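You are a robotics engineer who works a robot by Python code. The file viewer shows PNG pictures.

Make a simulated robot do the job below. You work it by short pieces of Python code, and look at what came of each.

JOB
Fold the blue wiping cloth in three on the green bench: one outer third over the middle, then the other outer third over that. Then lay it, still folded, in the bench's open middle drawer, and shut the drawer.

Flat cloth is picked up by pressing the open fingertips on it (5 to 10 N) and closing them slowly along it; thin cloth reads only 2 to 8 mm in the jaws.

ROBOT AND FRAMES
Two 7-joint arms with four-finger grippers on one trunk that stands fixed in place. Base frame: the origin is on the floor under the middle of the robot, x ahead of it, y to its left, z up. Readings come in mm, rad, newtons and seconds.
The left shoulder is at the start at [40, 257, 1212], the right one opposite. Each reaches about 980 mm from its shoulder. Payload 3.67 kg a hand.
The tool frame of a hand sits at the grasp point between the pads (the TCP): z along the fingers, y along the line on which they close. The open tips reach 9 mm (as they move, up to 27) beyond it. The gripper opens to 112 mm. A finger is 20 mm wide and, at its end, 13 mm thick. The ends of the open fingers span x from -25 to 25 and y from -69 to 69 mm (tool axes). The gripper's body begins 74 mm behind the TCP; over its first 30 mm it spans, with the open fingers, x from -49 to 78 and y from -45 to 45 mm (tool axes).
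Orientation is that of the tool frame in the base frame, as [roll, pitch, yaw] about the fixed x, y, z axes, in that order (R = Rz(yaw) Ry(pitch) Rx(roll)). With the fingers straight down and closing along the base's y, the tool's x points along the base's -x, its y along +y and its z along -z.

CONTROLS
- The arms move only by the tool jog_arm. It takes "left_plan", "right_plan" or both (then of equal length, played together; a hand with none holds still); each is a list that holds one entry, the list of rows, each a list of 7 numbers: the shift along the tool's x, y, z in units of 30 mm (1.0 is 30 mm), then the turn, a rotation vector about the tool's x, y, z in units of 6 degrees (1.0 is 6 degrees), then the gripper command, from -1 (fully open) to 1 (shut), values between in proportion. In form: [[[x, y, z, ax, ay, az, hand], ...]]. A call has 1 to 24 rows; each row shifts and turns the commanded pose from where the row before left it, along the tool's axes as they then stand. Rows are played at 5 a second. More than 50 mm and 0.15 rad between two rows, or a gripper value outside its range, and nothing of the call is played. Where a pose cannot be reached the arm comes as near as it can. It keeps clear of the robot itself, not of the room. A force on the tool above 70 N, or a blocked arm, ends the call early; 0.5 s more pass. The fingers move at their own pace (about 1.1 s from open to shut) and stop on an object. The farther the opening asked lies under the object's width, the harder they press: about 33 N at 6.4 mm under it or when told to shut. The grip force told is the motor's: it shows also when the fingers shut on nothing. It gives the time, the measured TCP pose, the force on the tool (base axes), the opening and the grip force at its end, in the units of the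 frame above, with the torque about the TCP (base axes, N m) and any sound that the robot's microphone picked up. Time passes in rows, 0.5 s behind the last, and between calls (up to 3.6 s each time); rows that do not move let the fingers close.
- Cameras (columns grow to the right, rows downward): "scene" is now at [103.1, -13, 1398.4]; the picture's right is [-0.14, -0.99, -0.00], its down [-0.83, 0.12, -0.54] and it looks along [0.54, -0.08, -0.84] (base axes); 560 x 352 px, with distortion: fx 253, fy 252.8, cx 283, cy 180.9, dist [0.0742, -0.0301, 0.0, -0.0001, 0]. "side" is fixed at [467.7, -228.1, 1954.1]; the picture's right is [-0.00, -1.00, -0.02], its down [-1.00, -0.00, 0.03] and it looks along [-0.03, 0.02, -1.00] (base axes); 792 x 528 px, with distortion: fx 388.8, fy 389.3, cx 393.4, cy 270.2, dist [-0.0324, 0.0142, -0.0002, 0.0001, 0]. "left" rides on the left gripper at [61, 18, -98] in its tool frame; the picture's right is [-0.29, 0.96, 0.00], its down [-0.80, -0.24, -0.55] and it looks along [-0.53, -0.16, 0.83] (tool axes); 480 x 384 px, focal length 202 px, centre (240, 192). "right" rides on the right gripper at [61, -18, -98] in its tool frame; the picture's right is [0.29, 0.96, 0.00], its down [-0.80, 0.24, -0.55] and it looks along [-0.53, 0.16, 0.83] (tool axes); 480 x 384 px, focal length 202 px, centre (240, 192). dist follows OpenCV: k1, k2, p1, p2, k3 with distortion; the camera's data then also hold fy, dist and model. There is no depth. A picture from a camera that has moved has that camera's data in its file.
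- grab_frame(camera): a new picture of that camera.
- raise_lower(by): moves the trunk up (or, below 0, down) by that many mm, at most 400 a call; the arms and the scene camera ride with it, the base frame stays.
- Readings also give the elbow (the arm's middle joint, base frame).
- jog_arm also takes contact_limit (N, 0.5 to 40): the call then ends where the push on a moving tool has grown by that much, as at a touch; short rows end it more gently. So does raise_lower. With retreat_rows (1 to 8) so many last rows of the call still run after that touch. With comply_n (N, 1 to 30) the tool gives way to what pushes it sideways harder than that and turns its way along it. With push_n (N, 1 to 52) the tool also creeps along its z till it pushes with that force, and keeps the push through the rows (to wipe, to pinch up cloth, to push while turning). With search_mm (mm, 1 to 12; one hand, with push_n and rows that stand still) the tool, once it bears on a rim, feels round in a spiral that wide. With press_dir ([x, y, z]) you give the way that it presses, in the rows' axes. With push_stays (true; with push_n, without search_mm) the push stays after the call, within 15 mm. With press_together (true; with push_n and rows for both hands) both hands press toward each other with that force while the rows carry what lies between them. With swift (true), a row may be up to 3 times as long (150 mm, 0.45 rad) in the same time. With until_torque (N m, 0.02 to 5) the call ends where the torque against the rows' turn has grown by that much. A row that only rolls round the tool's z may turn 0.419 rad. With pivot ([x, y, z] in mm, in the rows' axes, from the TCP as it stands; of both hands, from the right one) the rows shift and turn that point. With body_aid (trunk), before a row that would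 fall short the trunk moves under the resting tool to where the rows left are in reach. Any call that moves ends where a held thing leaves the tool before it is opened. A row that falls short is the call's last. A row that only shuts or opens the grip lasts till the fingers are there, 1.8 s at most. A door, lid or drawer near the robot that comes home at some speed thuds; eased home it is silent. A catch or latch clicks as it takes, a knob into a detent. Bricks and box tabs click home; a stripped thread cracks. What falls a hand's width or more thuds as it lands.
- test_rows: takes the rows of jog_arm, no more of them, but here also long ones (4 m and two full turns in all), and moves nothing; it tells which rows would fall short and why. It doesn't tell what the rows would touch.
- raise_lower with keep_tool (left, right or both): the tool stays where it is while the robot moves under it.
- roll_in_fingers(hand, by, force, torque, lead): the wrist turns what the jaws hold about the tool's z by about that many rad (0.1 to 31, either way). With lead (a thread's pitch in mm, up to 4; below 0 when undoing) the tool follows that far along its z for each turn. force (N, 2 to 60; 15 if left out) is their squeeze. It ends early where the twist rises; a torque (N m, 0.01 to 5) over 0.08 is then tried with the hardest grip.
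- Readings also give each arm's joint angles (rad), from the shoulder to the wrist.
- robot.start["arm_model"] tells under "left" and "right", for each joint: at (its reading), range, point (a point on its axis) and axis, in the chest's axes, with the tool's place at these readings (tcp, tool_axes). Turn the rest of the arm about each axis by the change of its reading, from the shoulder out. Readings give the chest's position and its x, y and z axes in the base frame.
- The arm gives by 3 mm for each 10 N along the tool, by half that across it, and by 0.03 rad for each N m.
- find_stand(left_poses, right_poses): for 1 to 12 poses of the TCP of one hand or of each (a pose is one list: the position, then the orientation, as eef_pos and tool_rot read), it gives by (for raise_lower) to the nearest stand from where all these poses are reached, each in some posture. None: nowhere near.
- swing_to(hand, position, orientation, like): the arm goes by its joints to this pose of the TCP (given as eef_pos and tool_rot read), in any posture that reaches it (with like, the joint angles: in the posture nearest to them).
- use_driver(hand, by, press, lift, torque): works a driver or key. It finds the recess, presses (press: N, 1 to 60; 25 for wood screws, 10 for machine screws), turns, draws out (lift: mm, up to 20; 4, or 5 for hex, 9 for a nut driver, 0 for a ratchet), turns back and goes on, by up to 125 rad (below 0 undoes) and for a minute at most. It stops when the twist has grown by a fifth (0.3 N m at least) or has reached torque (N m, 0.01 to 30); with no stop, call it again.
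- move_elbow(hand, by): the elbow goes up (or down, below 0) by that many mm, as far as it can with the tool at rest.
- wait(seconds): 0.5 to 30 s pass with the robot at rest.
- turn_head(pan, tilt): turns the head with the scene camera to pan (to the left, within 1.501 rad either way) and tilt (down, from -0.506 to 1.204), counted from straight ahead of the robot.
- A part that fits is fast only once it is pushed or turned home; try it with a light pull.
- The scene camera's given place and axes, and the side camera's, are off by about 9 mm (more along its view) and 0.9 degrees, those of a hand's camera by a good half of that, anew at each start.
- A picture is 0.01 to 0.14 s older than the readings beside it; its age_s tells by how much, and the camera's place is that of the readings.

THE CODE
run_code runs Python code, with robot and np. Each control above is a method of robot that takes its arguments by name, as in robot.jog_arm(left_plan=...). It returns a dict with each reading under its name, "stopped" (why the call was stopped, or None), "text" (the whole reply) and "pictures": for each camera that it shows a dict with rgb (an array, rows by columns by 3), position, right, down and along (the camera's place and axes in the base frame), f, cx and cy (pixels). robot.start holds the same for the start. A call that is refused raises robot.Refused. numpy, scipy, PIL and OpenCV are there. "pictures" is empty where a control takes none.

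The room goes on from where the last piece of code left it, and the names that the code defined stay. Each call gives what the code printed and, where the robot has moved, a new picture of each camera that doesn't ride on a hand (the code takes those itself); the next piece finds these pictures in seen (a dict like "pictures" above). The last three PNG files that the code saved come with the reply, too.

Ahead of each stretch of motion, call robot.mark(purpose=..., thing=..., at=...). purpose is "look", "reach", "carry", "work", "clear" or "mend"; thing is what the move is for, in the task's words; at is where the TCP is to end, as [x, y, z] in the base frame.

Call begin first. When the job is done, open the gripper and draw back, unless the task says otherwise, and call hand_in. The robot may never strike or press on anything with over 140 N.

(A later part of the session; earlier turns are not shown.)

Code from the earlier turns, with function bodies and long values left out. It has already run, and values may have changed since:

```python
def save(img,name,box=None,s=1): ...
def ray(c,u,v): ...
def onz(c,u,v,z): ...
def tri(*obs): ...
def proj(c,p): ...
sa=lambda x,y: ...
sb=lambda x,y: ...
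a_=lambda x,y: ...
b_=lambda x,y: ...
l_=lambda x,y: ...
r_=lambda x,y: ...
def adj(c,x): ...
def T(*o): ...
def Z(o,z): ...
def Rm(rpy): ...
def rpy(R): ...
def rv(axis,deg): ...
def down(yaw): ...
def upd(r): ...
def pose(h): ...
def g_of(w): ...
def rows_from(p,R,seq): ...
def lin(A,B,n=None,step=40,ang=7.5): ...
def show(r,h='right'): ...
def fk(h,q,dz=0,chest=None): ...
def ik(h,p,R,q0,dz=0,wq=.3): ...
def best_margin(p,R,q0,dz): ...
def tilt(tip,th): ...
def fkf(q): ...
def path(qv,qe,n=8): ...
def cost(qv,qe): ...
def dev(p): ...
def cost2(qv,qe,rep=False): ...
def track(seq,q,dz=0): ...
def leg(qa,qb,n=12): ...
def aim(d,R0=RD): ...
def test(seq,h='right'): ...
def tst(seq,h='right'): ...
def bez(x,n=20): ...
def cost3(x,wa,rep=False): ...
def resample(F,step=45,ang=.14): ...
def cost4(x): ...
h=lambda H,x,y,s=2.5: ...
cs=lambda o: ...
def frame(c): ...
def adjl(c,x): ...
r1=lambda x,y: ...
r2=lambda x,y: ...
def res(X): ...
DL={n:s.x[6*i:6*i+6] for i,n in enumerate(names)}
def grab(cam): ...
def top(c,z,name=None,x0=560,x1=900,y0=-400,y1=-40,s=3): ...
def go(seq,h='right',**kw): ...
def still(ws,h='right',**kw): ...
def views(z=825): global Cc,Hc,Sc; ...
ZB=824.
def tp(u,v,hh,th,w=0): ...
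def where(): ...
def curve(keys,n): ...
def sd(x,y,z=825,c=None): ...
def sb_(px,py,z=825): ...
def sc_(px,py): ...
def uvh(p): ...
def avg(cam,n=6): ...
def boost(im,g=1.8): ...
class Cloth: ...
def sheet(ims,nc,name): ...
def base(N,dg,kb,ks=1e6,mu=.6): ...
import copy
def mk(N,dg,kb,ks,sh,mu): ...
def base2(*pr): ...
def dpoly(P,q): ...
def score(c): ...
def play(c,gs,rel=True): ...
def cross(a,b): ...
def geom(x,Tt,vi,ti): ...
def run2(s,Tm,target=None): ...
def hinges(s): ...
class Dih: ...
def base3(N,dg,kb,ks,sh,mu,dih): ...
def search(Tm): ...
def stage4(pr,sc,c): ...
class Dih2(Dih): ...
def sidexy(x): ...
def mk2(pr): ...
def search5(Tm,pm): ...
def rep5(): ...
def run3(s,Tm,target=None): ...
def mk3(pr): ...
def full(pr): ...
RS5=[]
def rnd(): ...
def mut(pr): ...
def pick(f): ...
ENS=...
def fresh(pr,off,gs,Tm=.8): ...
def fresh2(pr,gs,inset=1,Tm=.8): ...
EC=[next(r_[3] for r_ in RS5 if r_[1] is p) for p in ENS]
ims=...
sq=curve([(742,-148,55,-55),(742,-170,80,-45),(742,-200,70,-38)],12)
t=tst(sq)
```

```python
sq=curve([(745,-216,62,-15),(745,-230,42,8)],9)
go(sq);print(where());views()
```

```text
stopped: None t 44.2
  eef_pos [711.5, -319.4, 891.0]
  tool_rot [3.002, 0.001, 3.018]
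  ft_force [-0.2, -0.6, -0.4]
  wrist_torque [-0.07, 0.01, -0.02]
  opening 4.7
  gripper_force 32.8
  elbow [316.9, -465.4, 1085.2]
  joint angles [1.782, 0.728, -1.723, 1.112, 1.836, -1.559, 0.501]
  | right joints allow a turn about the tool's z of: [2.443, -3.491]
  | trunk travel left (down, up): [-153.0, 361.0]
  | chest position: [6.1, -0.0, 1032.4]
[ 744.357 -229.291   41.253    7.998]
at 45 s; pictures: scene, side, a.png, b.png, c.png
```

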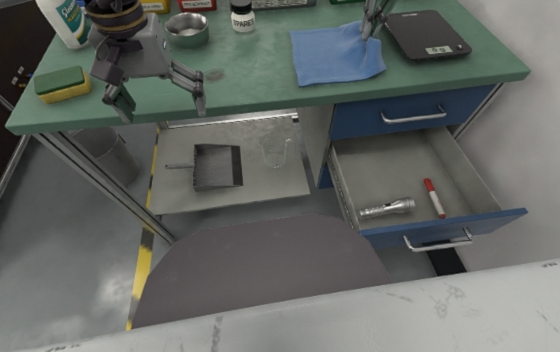

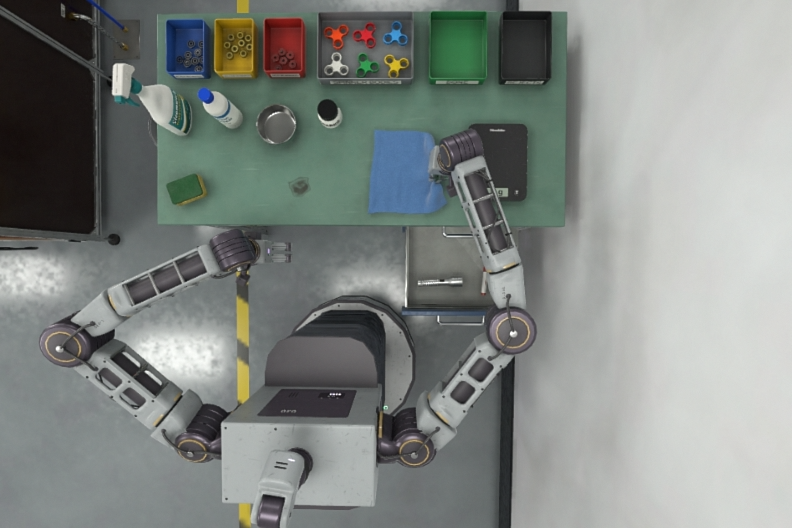

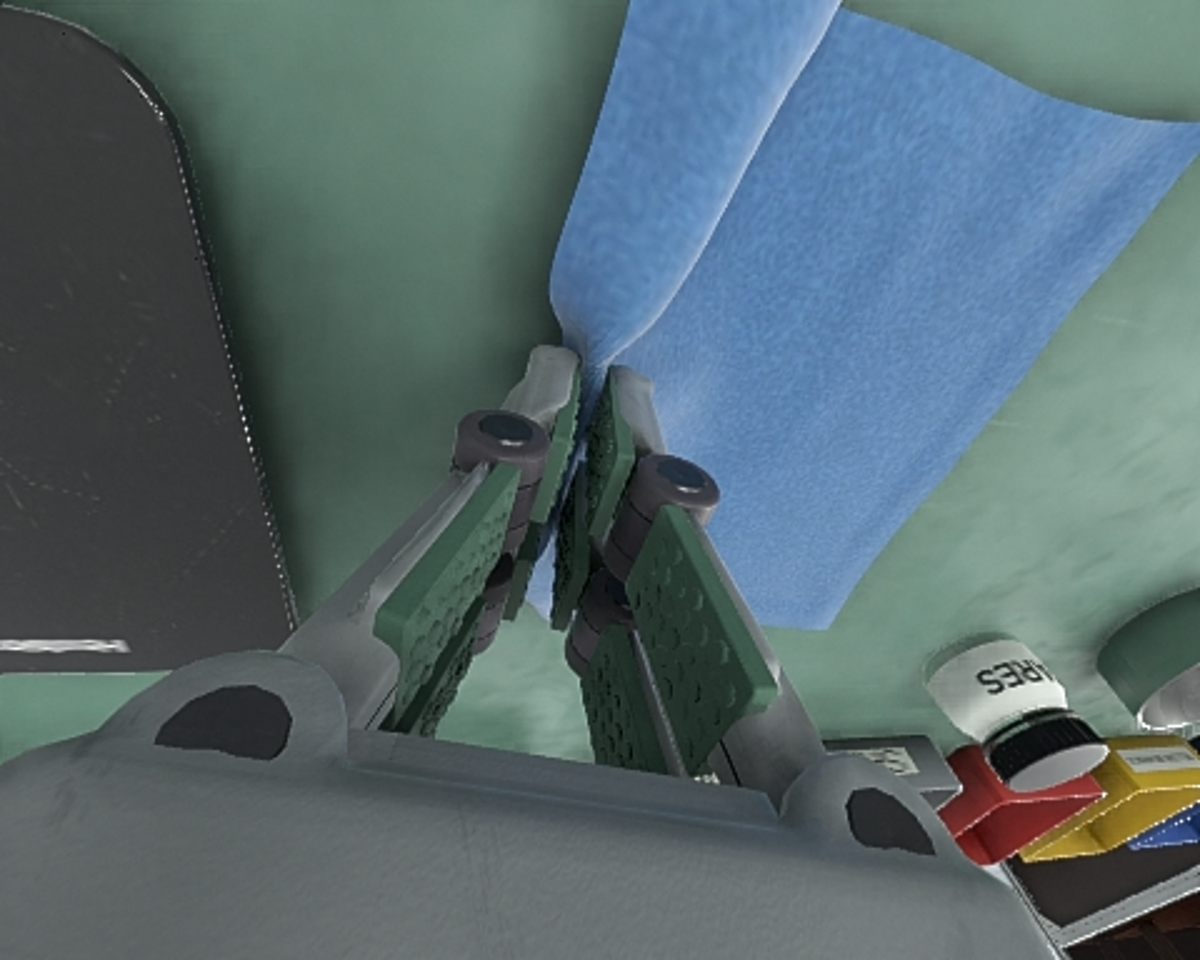

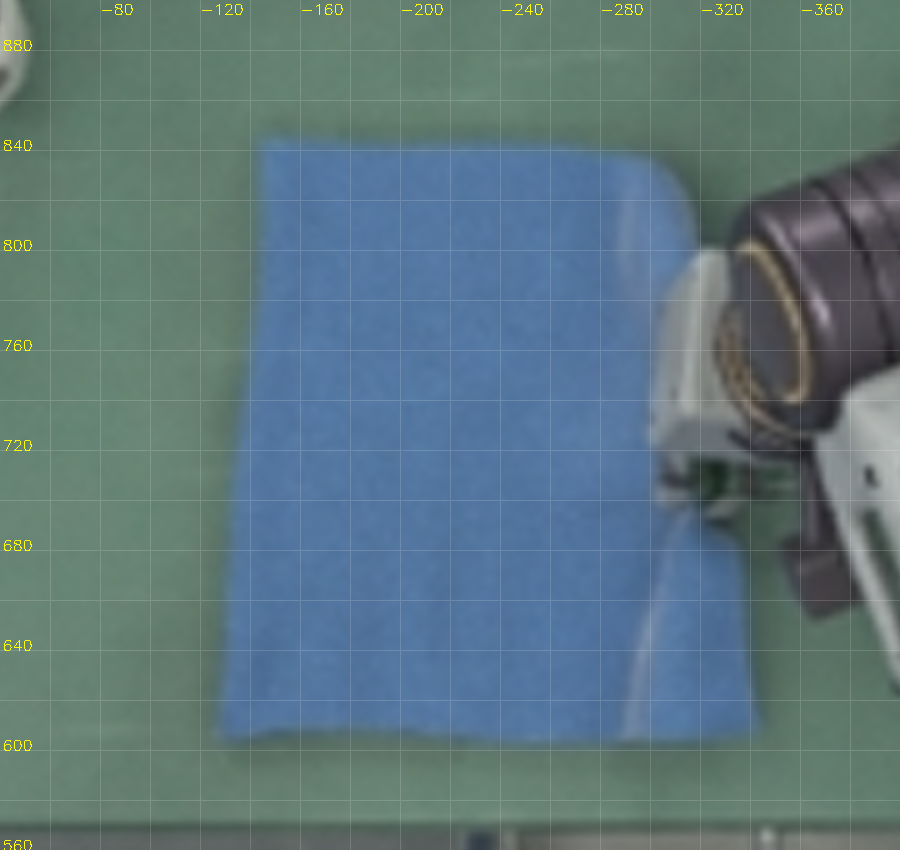

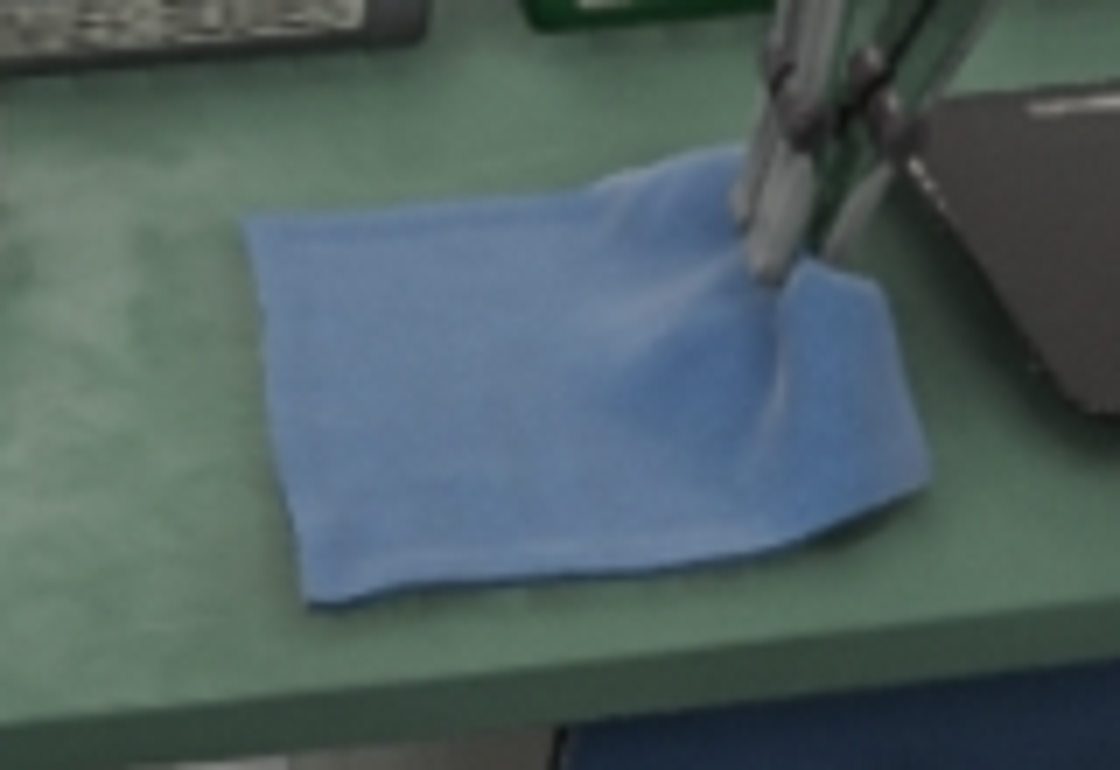

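```python
top(Hc,825,'a.png')
def tz(w): return float(np.interp(w,[0,25,44,70,90,112],[26,26.5,25.2,21.5,16.5,9]))
def gp(x,y,hh,cy,lean=0,tilt_=0,w=44):
    # tips at (x,y,ZB+hh); jaws close along the cloth's x; lean: body to the left; tilt: body away from the robot
    Rz=rv([0,0,1],cy);R=Rz@rv([0,1,0],tilt_)@rv([1,0,0],-lean)@down(90)
    return (np.array([x,y,ZB+hh])-tz(w)*R[:,2],R,w)
print(gp(0,0,0,0,10,20)[1][:,2],pose('left'))
for ln in(0,4,8,12,16):
    print(ln,tst([gp(630,-145,35,-2.5,ln),gp(636,-160,3,-2.5,ln),gp(636,-30,0,-2.5,0),gp(560,0,20,10,0),gp(620,0,15,10,0,28)],'left')[:150])
```

```text
[-0.337 -0.174 -0.925] (array([486.2, 140.7, 900.8]), array([[-1.   , -0.001, -0.002],
       [-0.001,  1.   ,  0.003],
       [ 0.002,  0.003, -1.   ]]))
0 every row is in reach
4 every row is in reach
8 every row is in reach
12 every row is in reach
16 every row is in reach
at 45 s; pictures: scene, side, a.png
```

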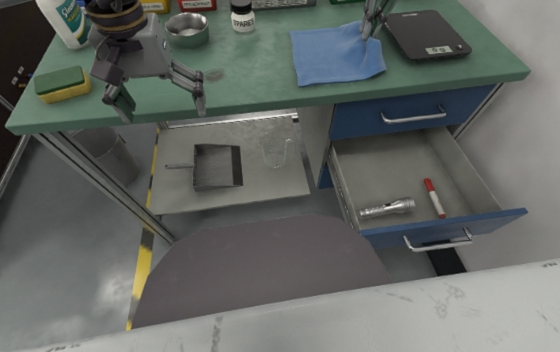

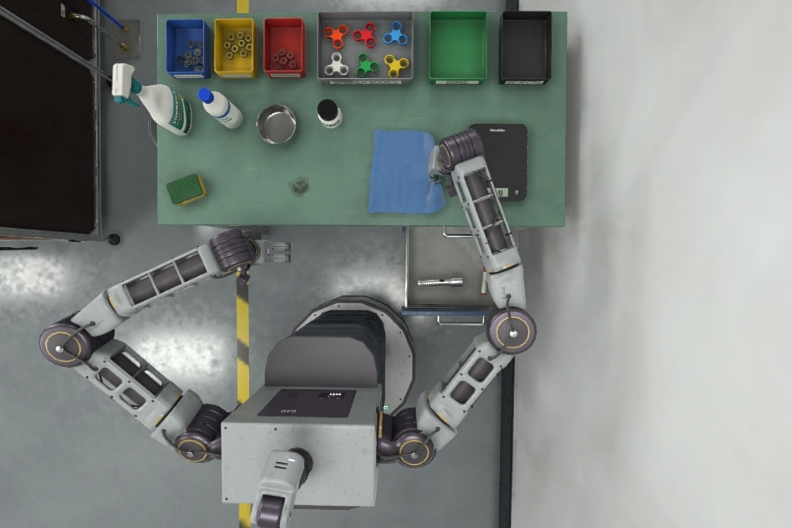

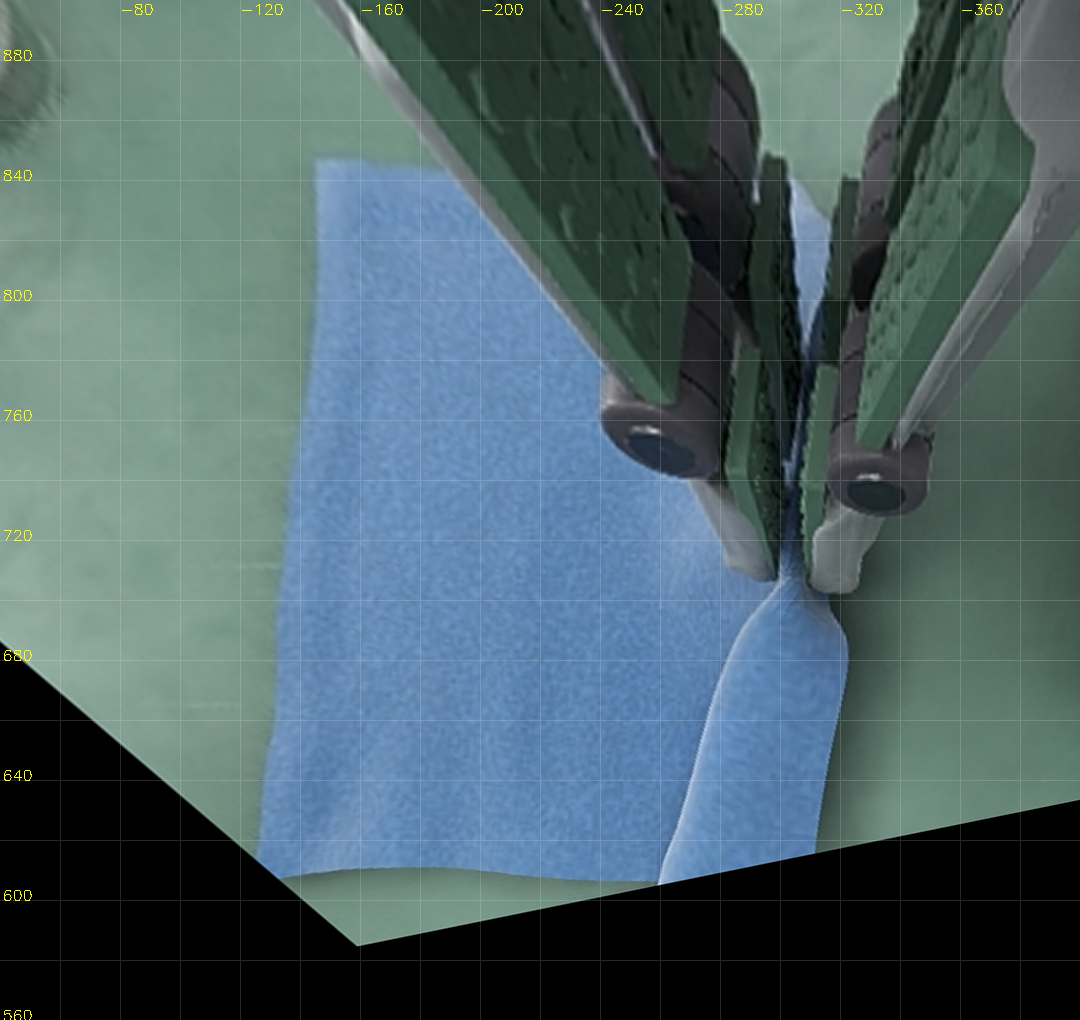

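```python
A=(*pose('left'),112);B=gp(634,-155,30,-2.5)
robot.mark(purpose='reach',thing='near left corner of the blue wiping cloth',at=gp(637,-160,0,-2.5)[0].tolist())
sq=lin(A,B,ang=7);t=tst(sq,'left');print(t)
if t.startswith('every'): go(sq,'left')
HL=grab('left');save(HL['rgb'],'a.png',None,2.5);top(HL,825,'b.png')
```

```text
every row is in reach
stopped: None t 48.2
  eef_pos [636.3, -155.3, 881.5]
  tool_rot [-3.142, -0.005, -1.612]
  ft_force [-0.4, 0.7, 0.1]
  wrist_torque [0.0, -0.03, -0.01]
  opening 44.2
  gripper_force 0.2
  elbow [369.0, 151.1, 1102.7]
  joint angles [1.805, -0.213, -1.801, 0.756, -1.213, 1.545, -0.674]
  | left joints allow a turn about the tool's z of: [2.269, -3.84]
  | trunk travel left (down, up): [-153.0, 361.0]
  | chest position: [6.5, -2.0, 1031.1]
at 48 s; pictures: scene, side, a.png, b.png
```

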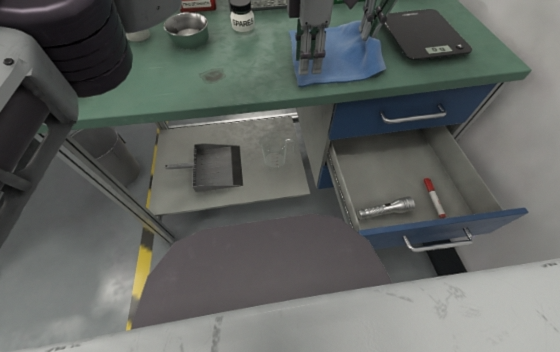

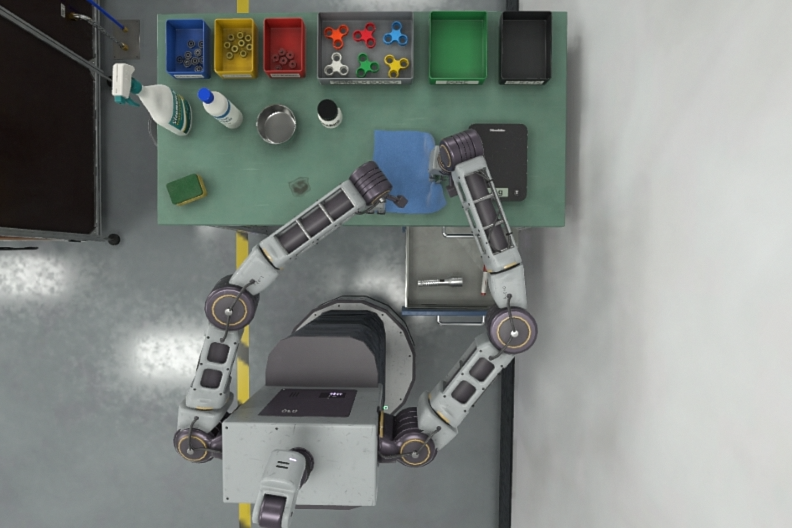

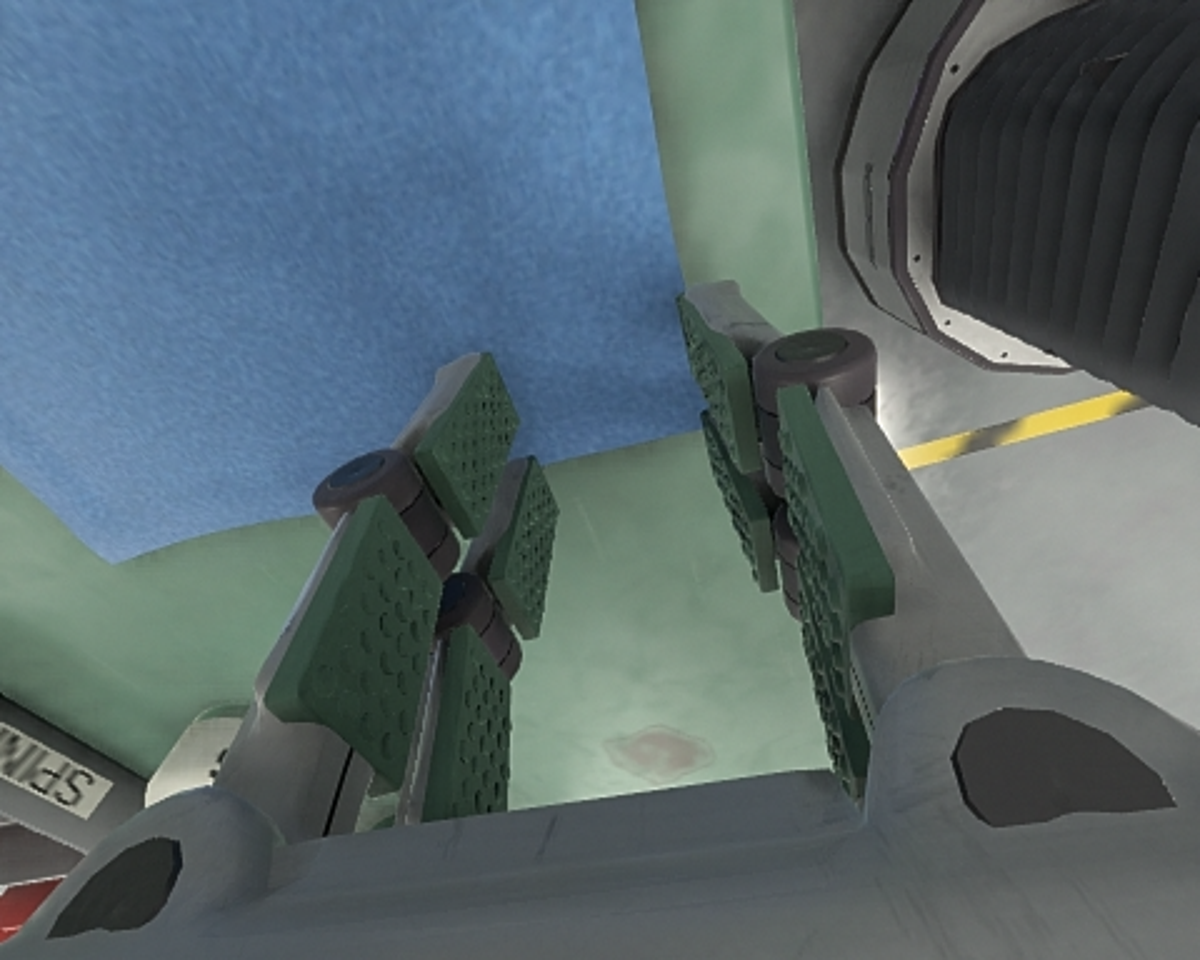

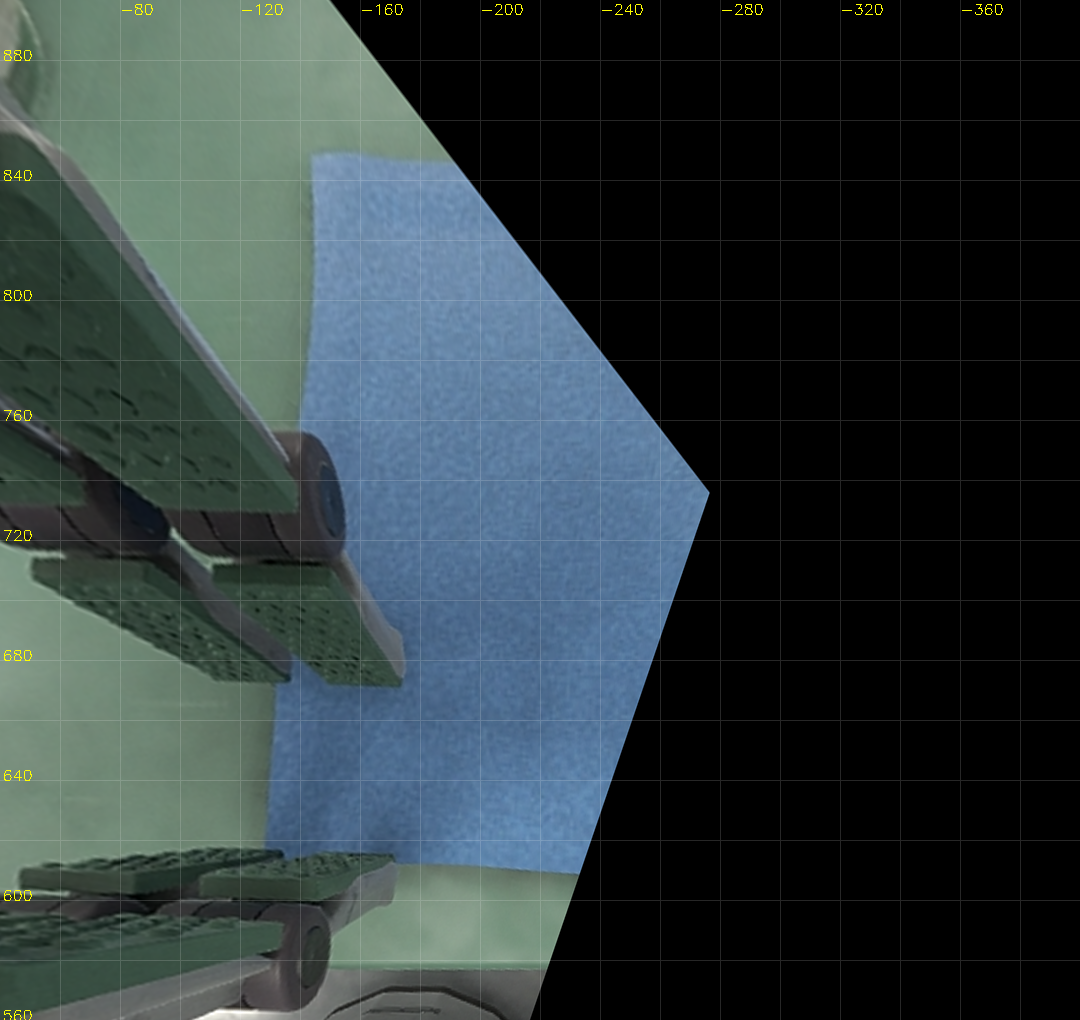

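```python
p,R=pose('left')
for tpnt,px in(((25,-22),(487,352)),((5,-22),(521,421)),((-25,-22),(559,512)),((25,22),(677,298))):
    q=p+R@[*tpnt,25.2];print((onz(*h(HL,*px),q[2])-q).round(1))
go(lin((*pose('left'),44),gp(639,-162,3,-2.5),n=3),'left')
def pinch_rows(ydir,w0=44,n0=5,frac=1.):
    ws=[w0]*n0+list(np.arange(w0-4,3,-4))+[0,0,0];rows=[];pw=w0
    for w in ws:
        wc=max(w,6);rows.append([0,ydir*frac*(pw-wc)/2/30,0,0,0,0,g_of(w)]);pw=wc
    return rows
r=upd(robot.jog_arm(left_plan=[pinch_rows(-1)],push_n=7));show(r,'left')
views();HL=grab('left');save(HL['rgb'],'a.png',None,2.5)
```

```text
[ 4.1 -0.7  0. ]
[ 3.1 -1.7  0. ]
[ 3.4 -1.8  0. ]
[ 3.4 -0.1  0. ]
stopped: None t 49.6
  eef_pos [638.1, -163.2, 851.6]
  tool_rot [-3.141, 0.007, -1.614]
  ft_force [-0.5, 0.1, 1.5]
  wrist_torque [0.03, -0.01, 0.0]
  opening 44.2
  gripper_force 0.8
  elbow [369.0, 138.6, 1086.2]
  joint angles [1.759, -0.25, -1.822, 0.709, -1.232, 1.522, -0.686]
  | left joints allow a turn about the tool's z of: [2.269, -3.84]
  | trunk travel left (down, up): [-153.0, 361.0]
  | chest position: [3.7, -0.8, 1031.4]
stopped: None t 58.5
  eef_pos [658.8, -164.2, 850.2]
  tool_rot [-3.134, 0.005, -1.615]
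  ft_force [0.1, 1.4, 5.9]
  wrist_torque [0.08, 0.0, 0.0]
  opening 7.9
  gripper_force 17.9
  elbow [358.9, 112.6, 1073.6]
  joint angles [1.726, -0.335, -1.827, 0.518, -1.243, 1.543, -0.784]
  | left joints allow a turn about the tool's z of: [2.094, -3.84]
  | trunk travel left (down, up): [-153.0, 361.0]
  | chest position: [3.3, -0.5, 1031.4]
at 59 s; pictures: scene, side, b.png, c.png, a.png
```

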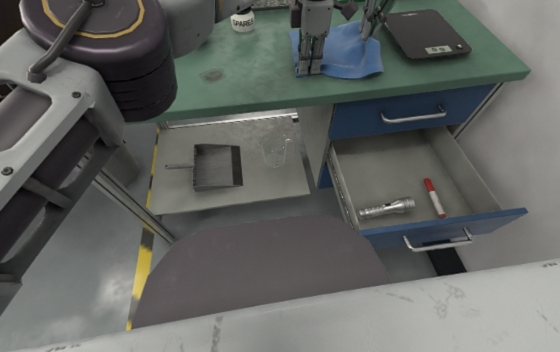

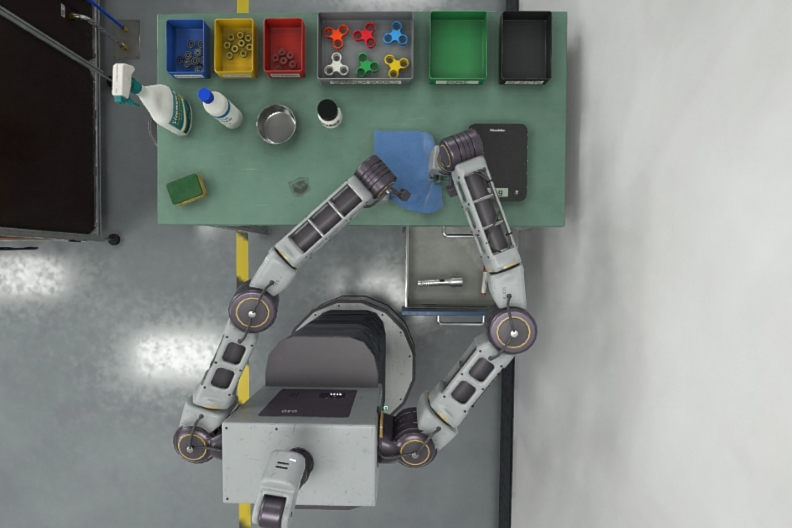

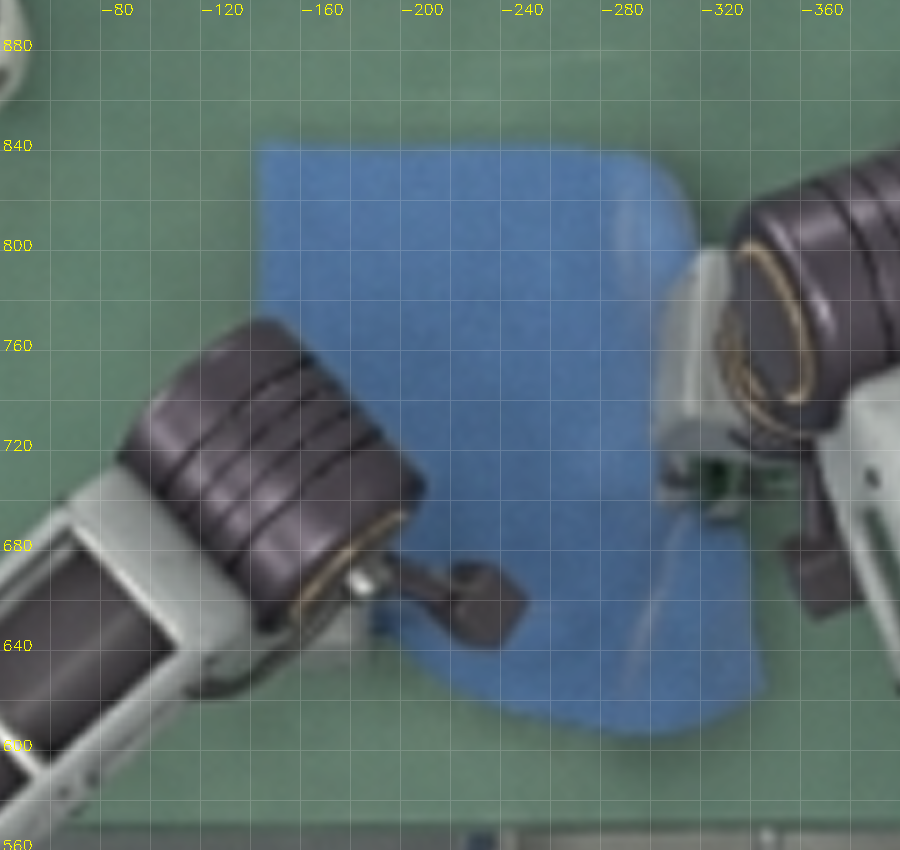

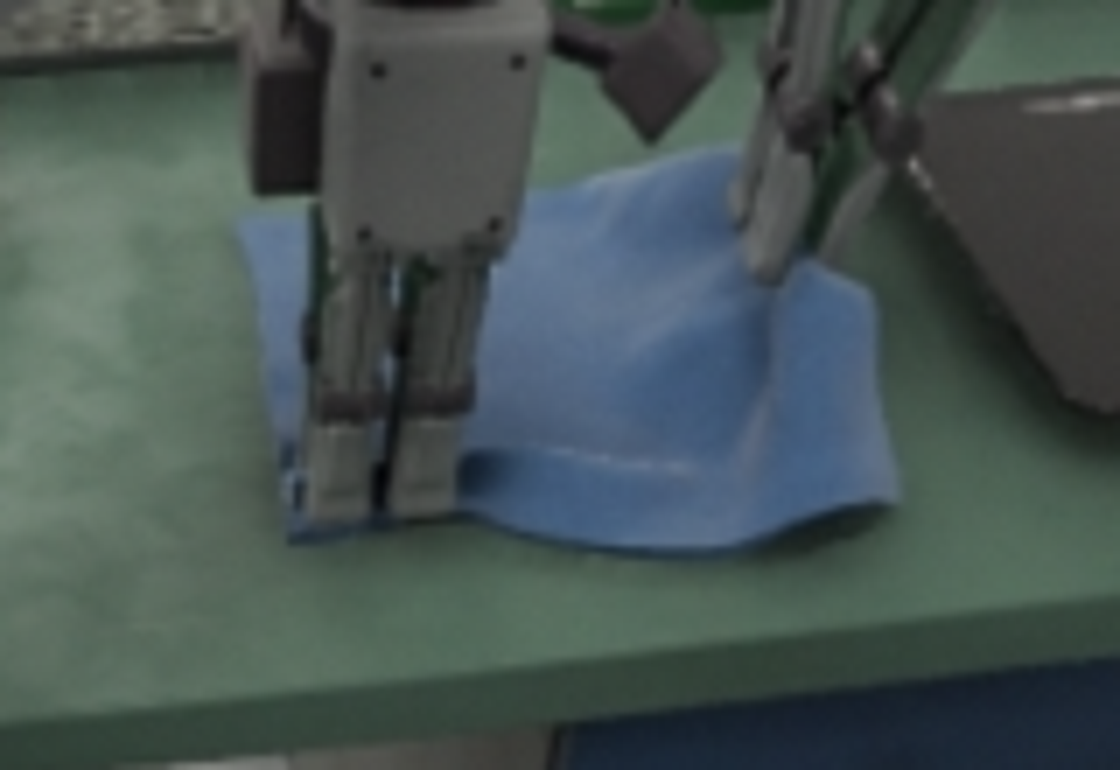

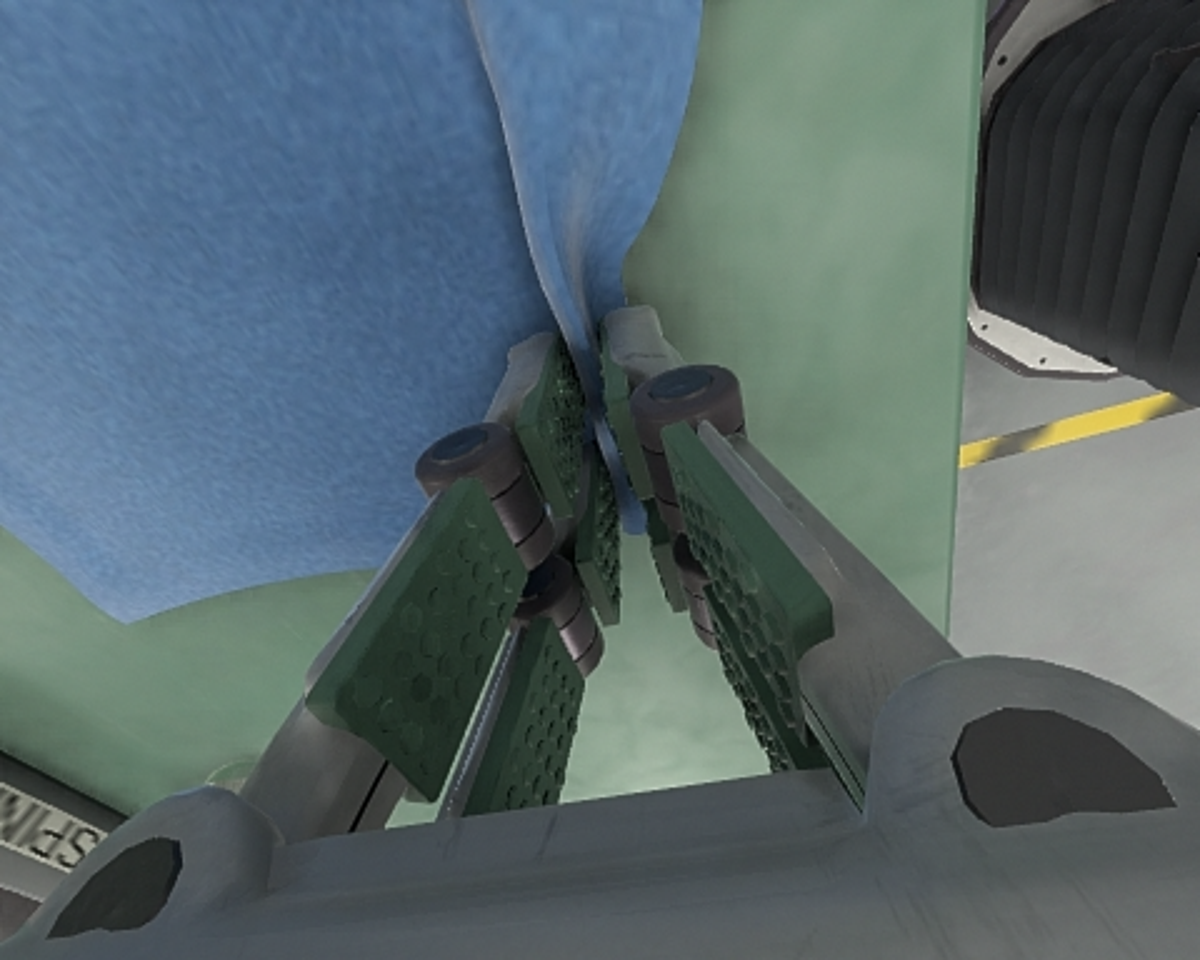

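```python
DL['left'][:3]+=frame(HL).T@np.array([-3.5,1.1,0])
def unf(c):
    c=copy.copy(c);c.mu=.4
    c,_=play(c,[[742,-140,55,-55],[742,-155,80,-45],[742,-182,70,-38],[742,-198,62,-15],[742,-209,41,8]],False);return c
EU=[unf(c) for c in EC]
def slide(c,keys):
    c=copy.copy(c);c.x=c.x.copy();pr=c.pin;pl=c.idx[2:3,0:3].ravel();xl=c.x[pl].copy();c.pin=np.r_[pr,pl];k0=np.r_[0,0,c.g]
    for k1 in keys:
        k1=np.r_[k1,np.zeros(8-len(k1))]
        for t in np.arange(1,9)/8:
            k=k0+(k1-k0)*t;d=np.r_[k[:2],0];R=rv([1,0,0],k[5])@rv([0,1,0],k[6])@rv([0,0,1],k[7])
            c.run(.1,np.r_[c.loc@R.T+k[2:5]+d,xl+d])
        k0=k1
    c.run(.3);c.x=c.x-d;held=copy.copy(c);c.pin=pl;c.run(.8);return held,c
ims=[c.draw('now',sz=150) for c in EU]
for ks in([[-10,50,742,-209,41,8],[-20,100,742,-213,25,0],[-30,150,742,-218,8,0]],
          [[0,40,742,-200,60,-35],[-15,100,742,-211,32,-35],[-30,150,742,-218,10,-25]],
          [[15,30,742,-200,60,-40,0,-15],[-5,90,742,-211,32,-40,0,-15],[-30,150,742,-218,10,-25]],
          [[15,30,742,-200,60,-35,-15,15],[-5,90,742,-211,32,-35,-15,15],[-30,150,742,-218,12,-25,-10,10]]):
    o=[slide(c,ks) for c in EU];ims+=[a.draw('held',sz=150) for a,b in o]+[b.draw('',sz=150) for a,b in o]
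sheet(ims,8,'a.png')
```

```text
at 59 s; pictures: a.png
```

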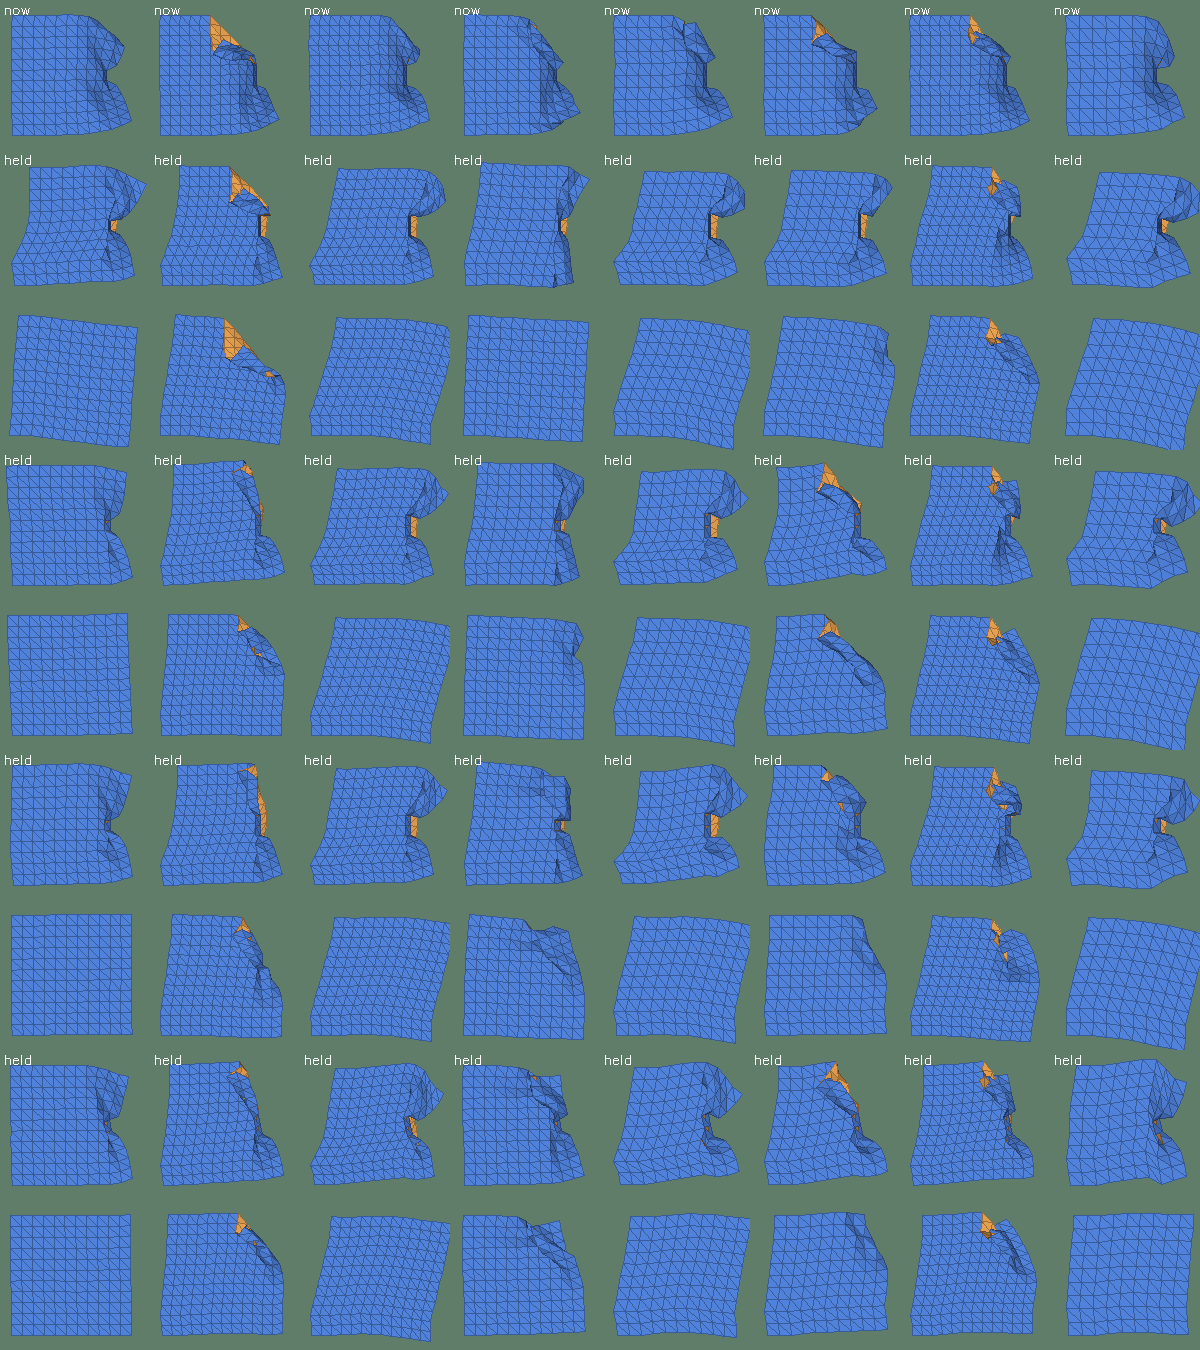

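```python
def go2(sl,sr,**kw):
    r=upd(robot.jog_arm(left_plan=[rows_from(*pose('left'),sl)],right_plan=[rows_from(*pose('right'),sr)],**kw));show(r,'left');show(r,'right');return r
def tst2(sl,sr): return robot.test_rows(left_plan=[rows_from(*pose('left'),sl)],right_plan=[rows_from(*pose('right'),sr)])['text']
def show(r,h='right'):
    print(h,'stopped:',r.get('stopped'),'t',r.get('time'),*[f"{k}={r.get(h+'_'+k)}" for k in('eef_pos','tool_rot','ft_force','opening','gripper_force','joint angles')])
    for l in r['text'].splitlines():
        if not l.startswith(('left','right','time','chest','head','trunk')): print('  |',l)
pl,Rl=pose('left');w0=where();n=16;sl=[];sr=[]
for i in range(1,n+1):
    t=max(0,(i-1)/(n-1));t=t*t*(3-2*t)*.5+t*.5;Rz=rv([0,0,1],6*t);d=np.array([-32,152,0])*t
    sl.append((pl+d+[0,0,7],Rz@Rl,0))
    p,R,_=tp(w0[0],w0[1]-9*t,w0[2]+(12-w0[2])*t**1.5,w0[3]+(-12-w0[3])*min(1,2*t))
    sr.append((pl+d+Rz@(p-pl),Rz@R,0))
print(tst(sl,'left'));print(tst2(sl,sr))
robot.mark(purpose='carry',thing='blue wiping cloth, slid flat to where both hands reach it',at=sl[-1][0].tolist())
go2(sl,sr)
def views(z=825,hand='right'):
    global Hc,Sc,Cc,HL
    Hc,Sc,Cc,HL=grab('right'),grab('side'),grab('scene'),grab('left')
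    save(np.hstack([HL['rgb'],Hc['rgb']]),'a.png',None,1.6);top(Sc,z,'b.png',s=2.5,x0=520,x1=880,y0=-280,y1=100);save(Cc['rgb'],'c.png',(190,0,370,130),6)
views()
```

```text
every row is in reach
every row is in reach
left stopped: None t 62.2 eef_pos=[626.5, -10.7, 854.5] tool_rot=[-3.137, 0.003, -1.517] ft_force=[0.6, -0.1, -0.2] opening=7.6 gripper_force=16.3 joint angles=[1.841, 0.237, -1.838, 1.293, -1.271, 1.452, -0.513]
right stopped: None t 62.2 eef_pos=[695.0, -159.9, 860.4] tool_rot=[-2.93, -0.004, 3.131] ft_force=[-0.3, -0.7, -0.4] opening=4.7 gripper_force=33.1 joint angles=[1.789, 0.379, -1.812, 1.145, 1.665, -1.656, 0.742]
at 62 s; pictures: scene, side, a.png, b.png, c.png
```

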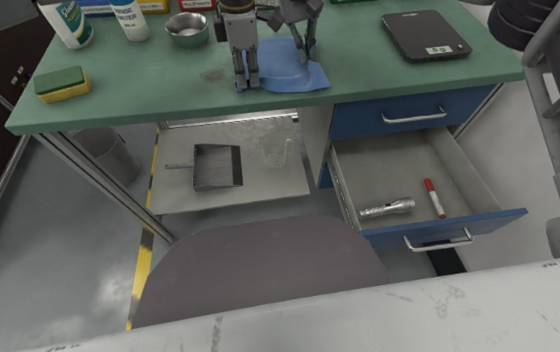

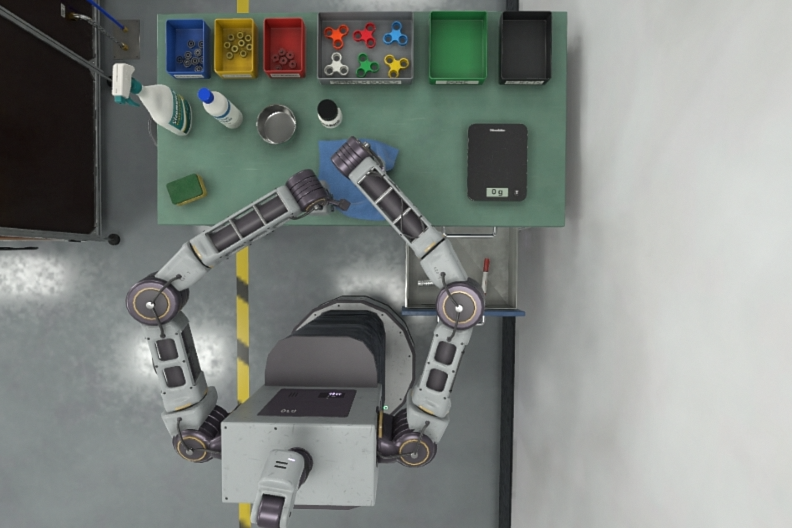

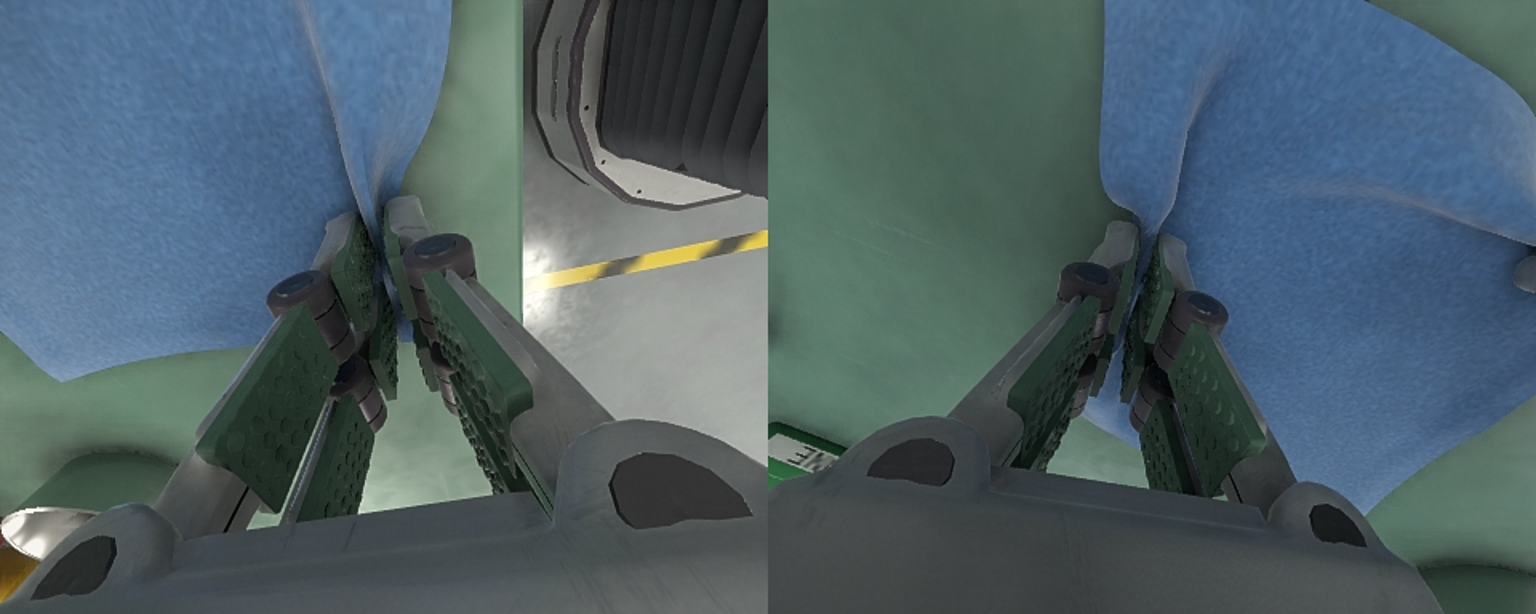

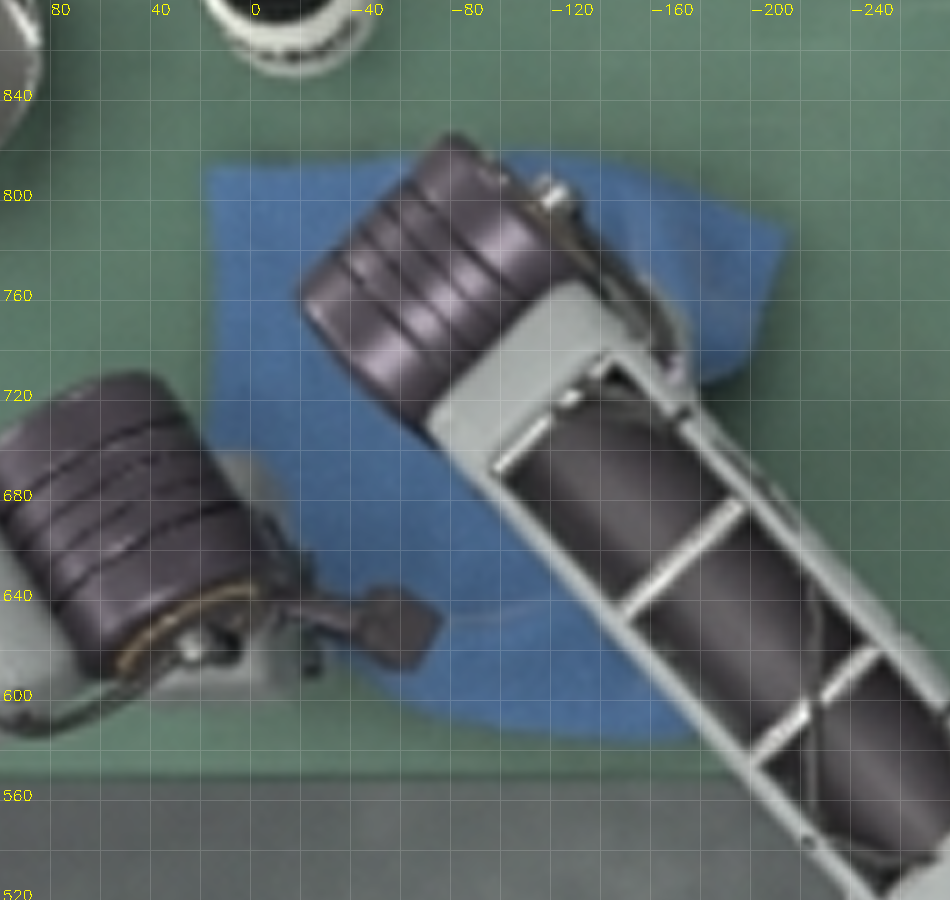

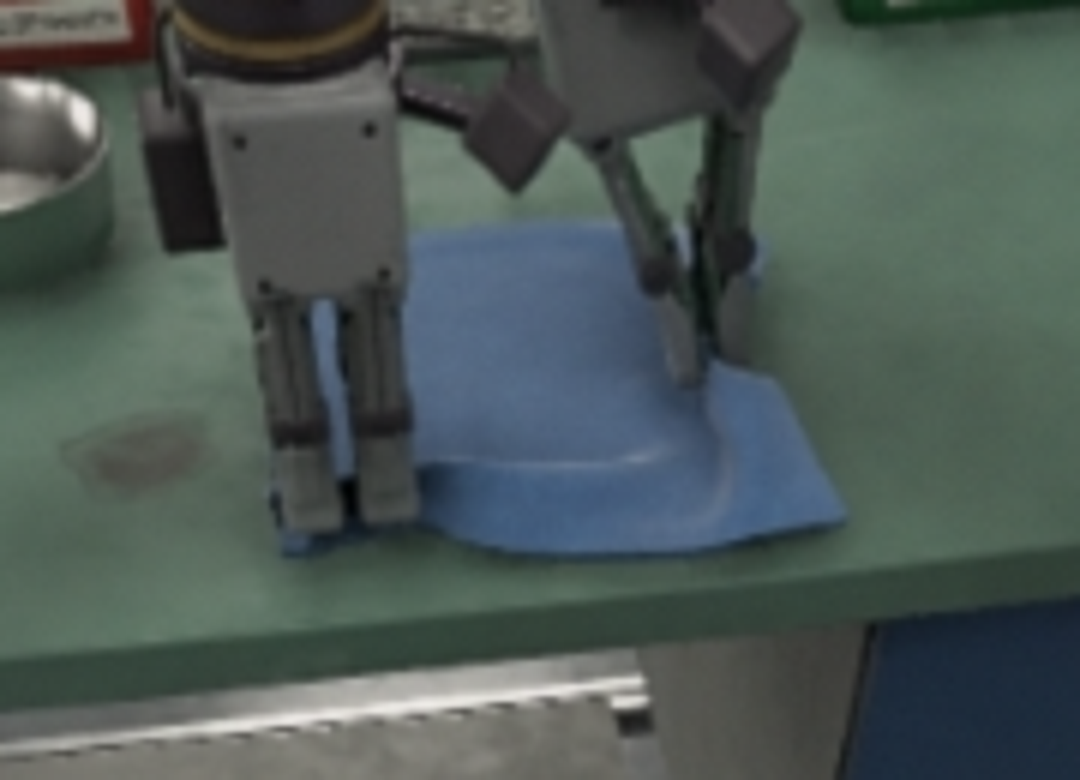

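```python
p,R=pose('right');B=gp(618,-190,32,3.5)
robot.mark(purpose='reach',thing='near right corner of the blue wiping cloth',at=gp(618,-186,0,3.5)[0].tolist())
sq=[(p+[0,-3,1],R,20),(p+[0,-8,4],R,44),(p+[0,-12,14],R,44)]
rest=lin((p+[0,-12,14],R,44),B,ang=7.5)
sq+=[(q+np.array([0,-18,32])*np.sin(np.pi*((i+1)/len(rest))**.55),Q,w) for i,(q,Q,w) in enumerate(rest)]
t=tst(sq);print(t)
if t.startswith('every'): go(sq)
views();top(Hc,825,'a.png',x0=520,x1=880,y0=-280,y1=100,s=2.5);
```

```text
every row is in reach
right stopped: None t 65.9 eef_pos=[618.1, -192.5, 882.0] tool_rot=[-3.14, -0.002, -1.506] ft_force=[-0.7, 0.6, -0.1] opening=44.0 gripper_force=0.2 joint angles=[1.806, 0.723, -1.71, 1.567, 1.738, -1.585, -0.801]
at 66 s; pictures: scene, side, b.png, c.png, a.png
```

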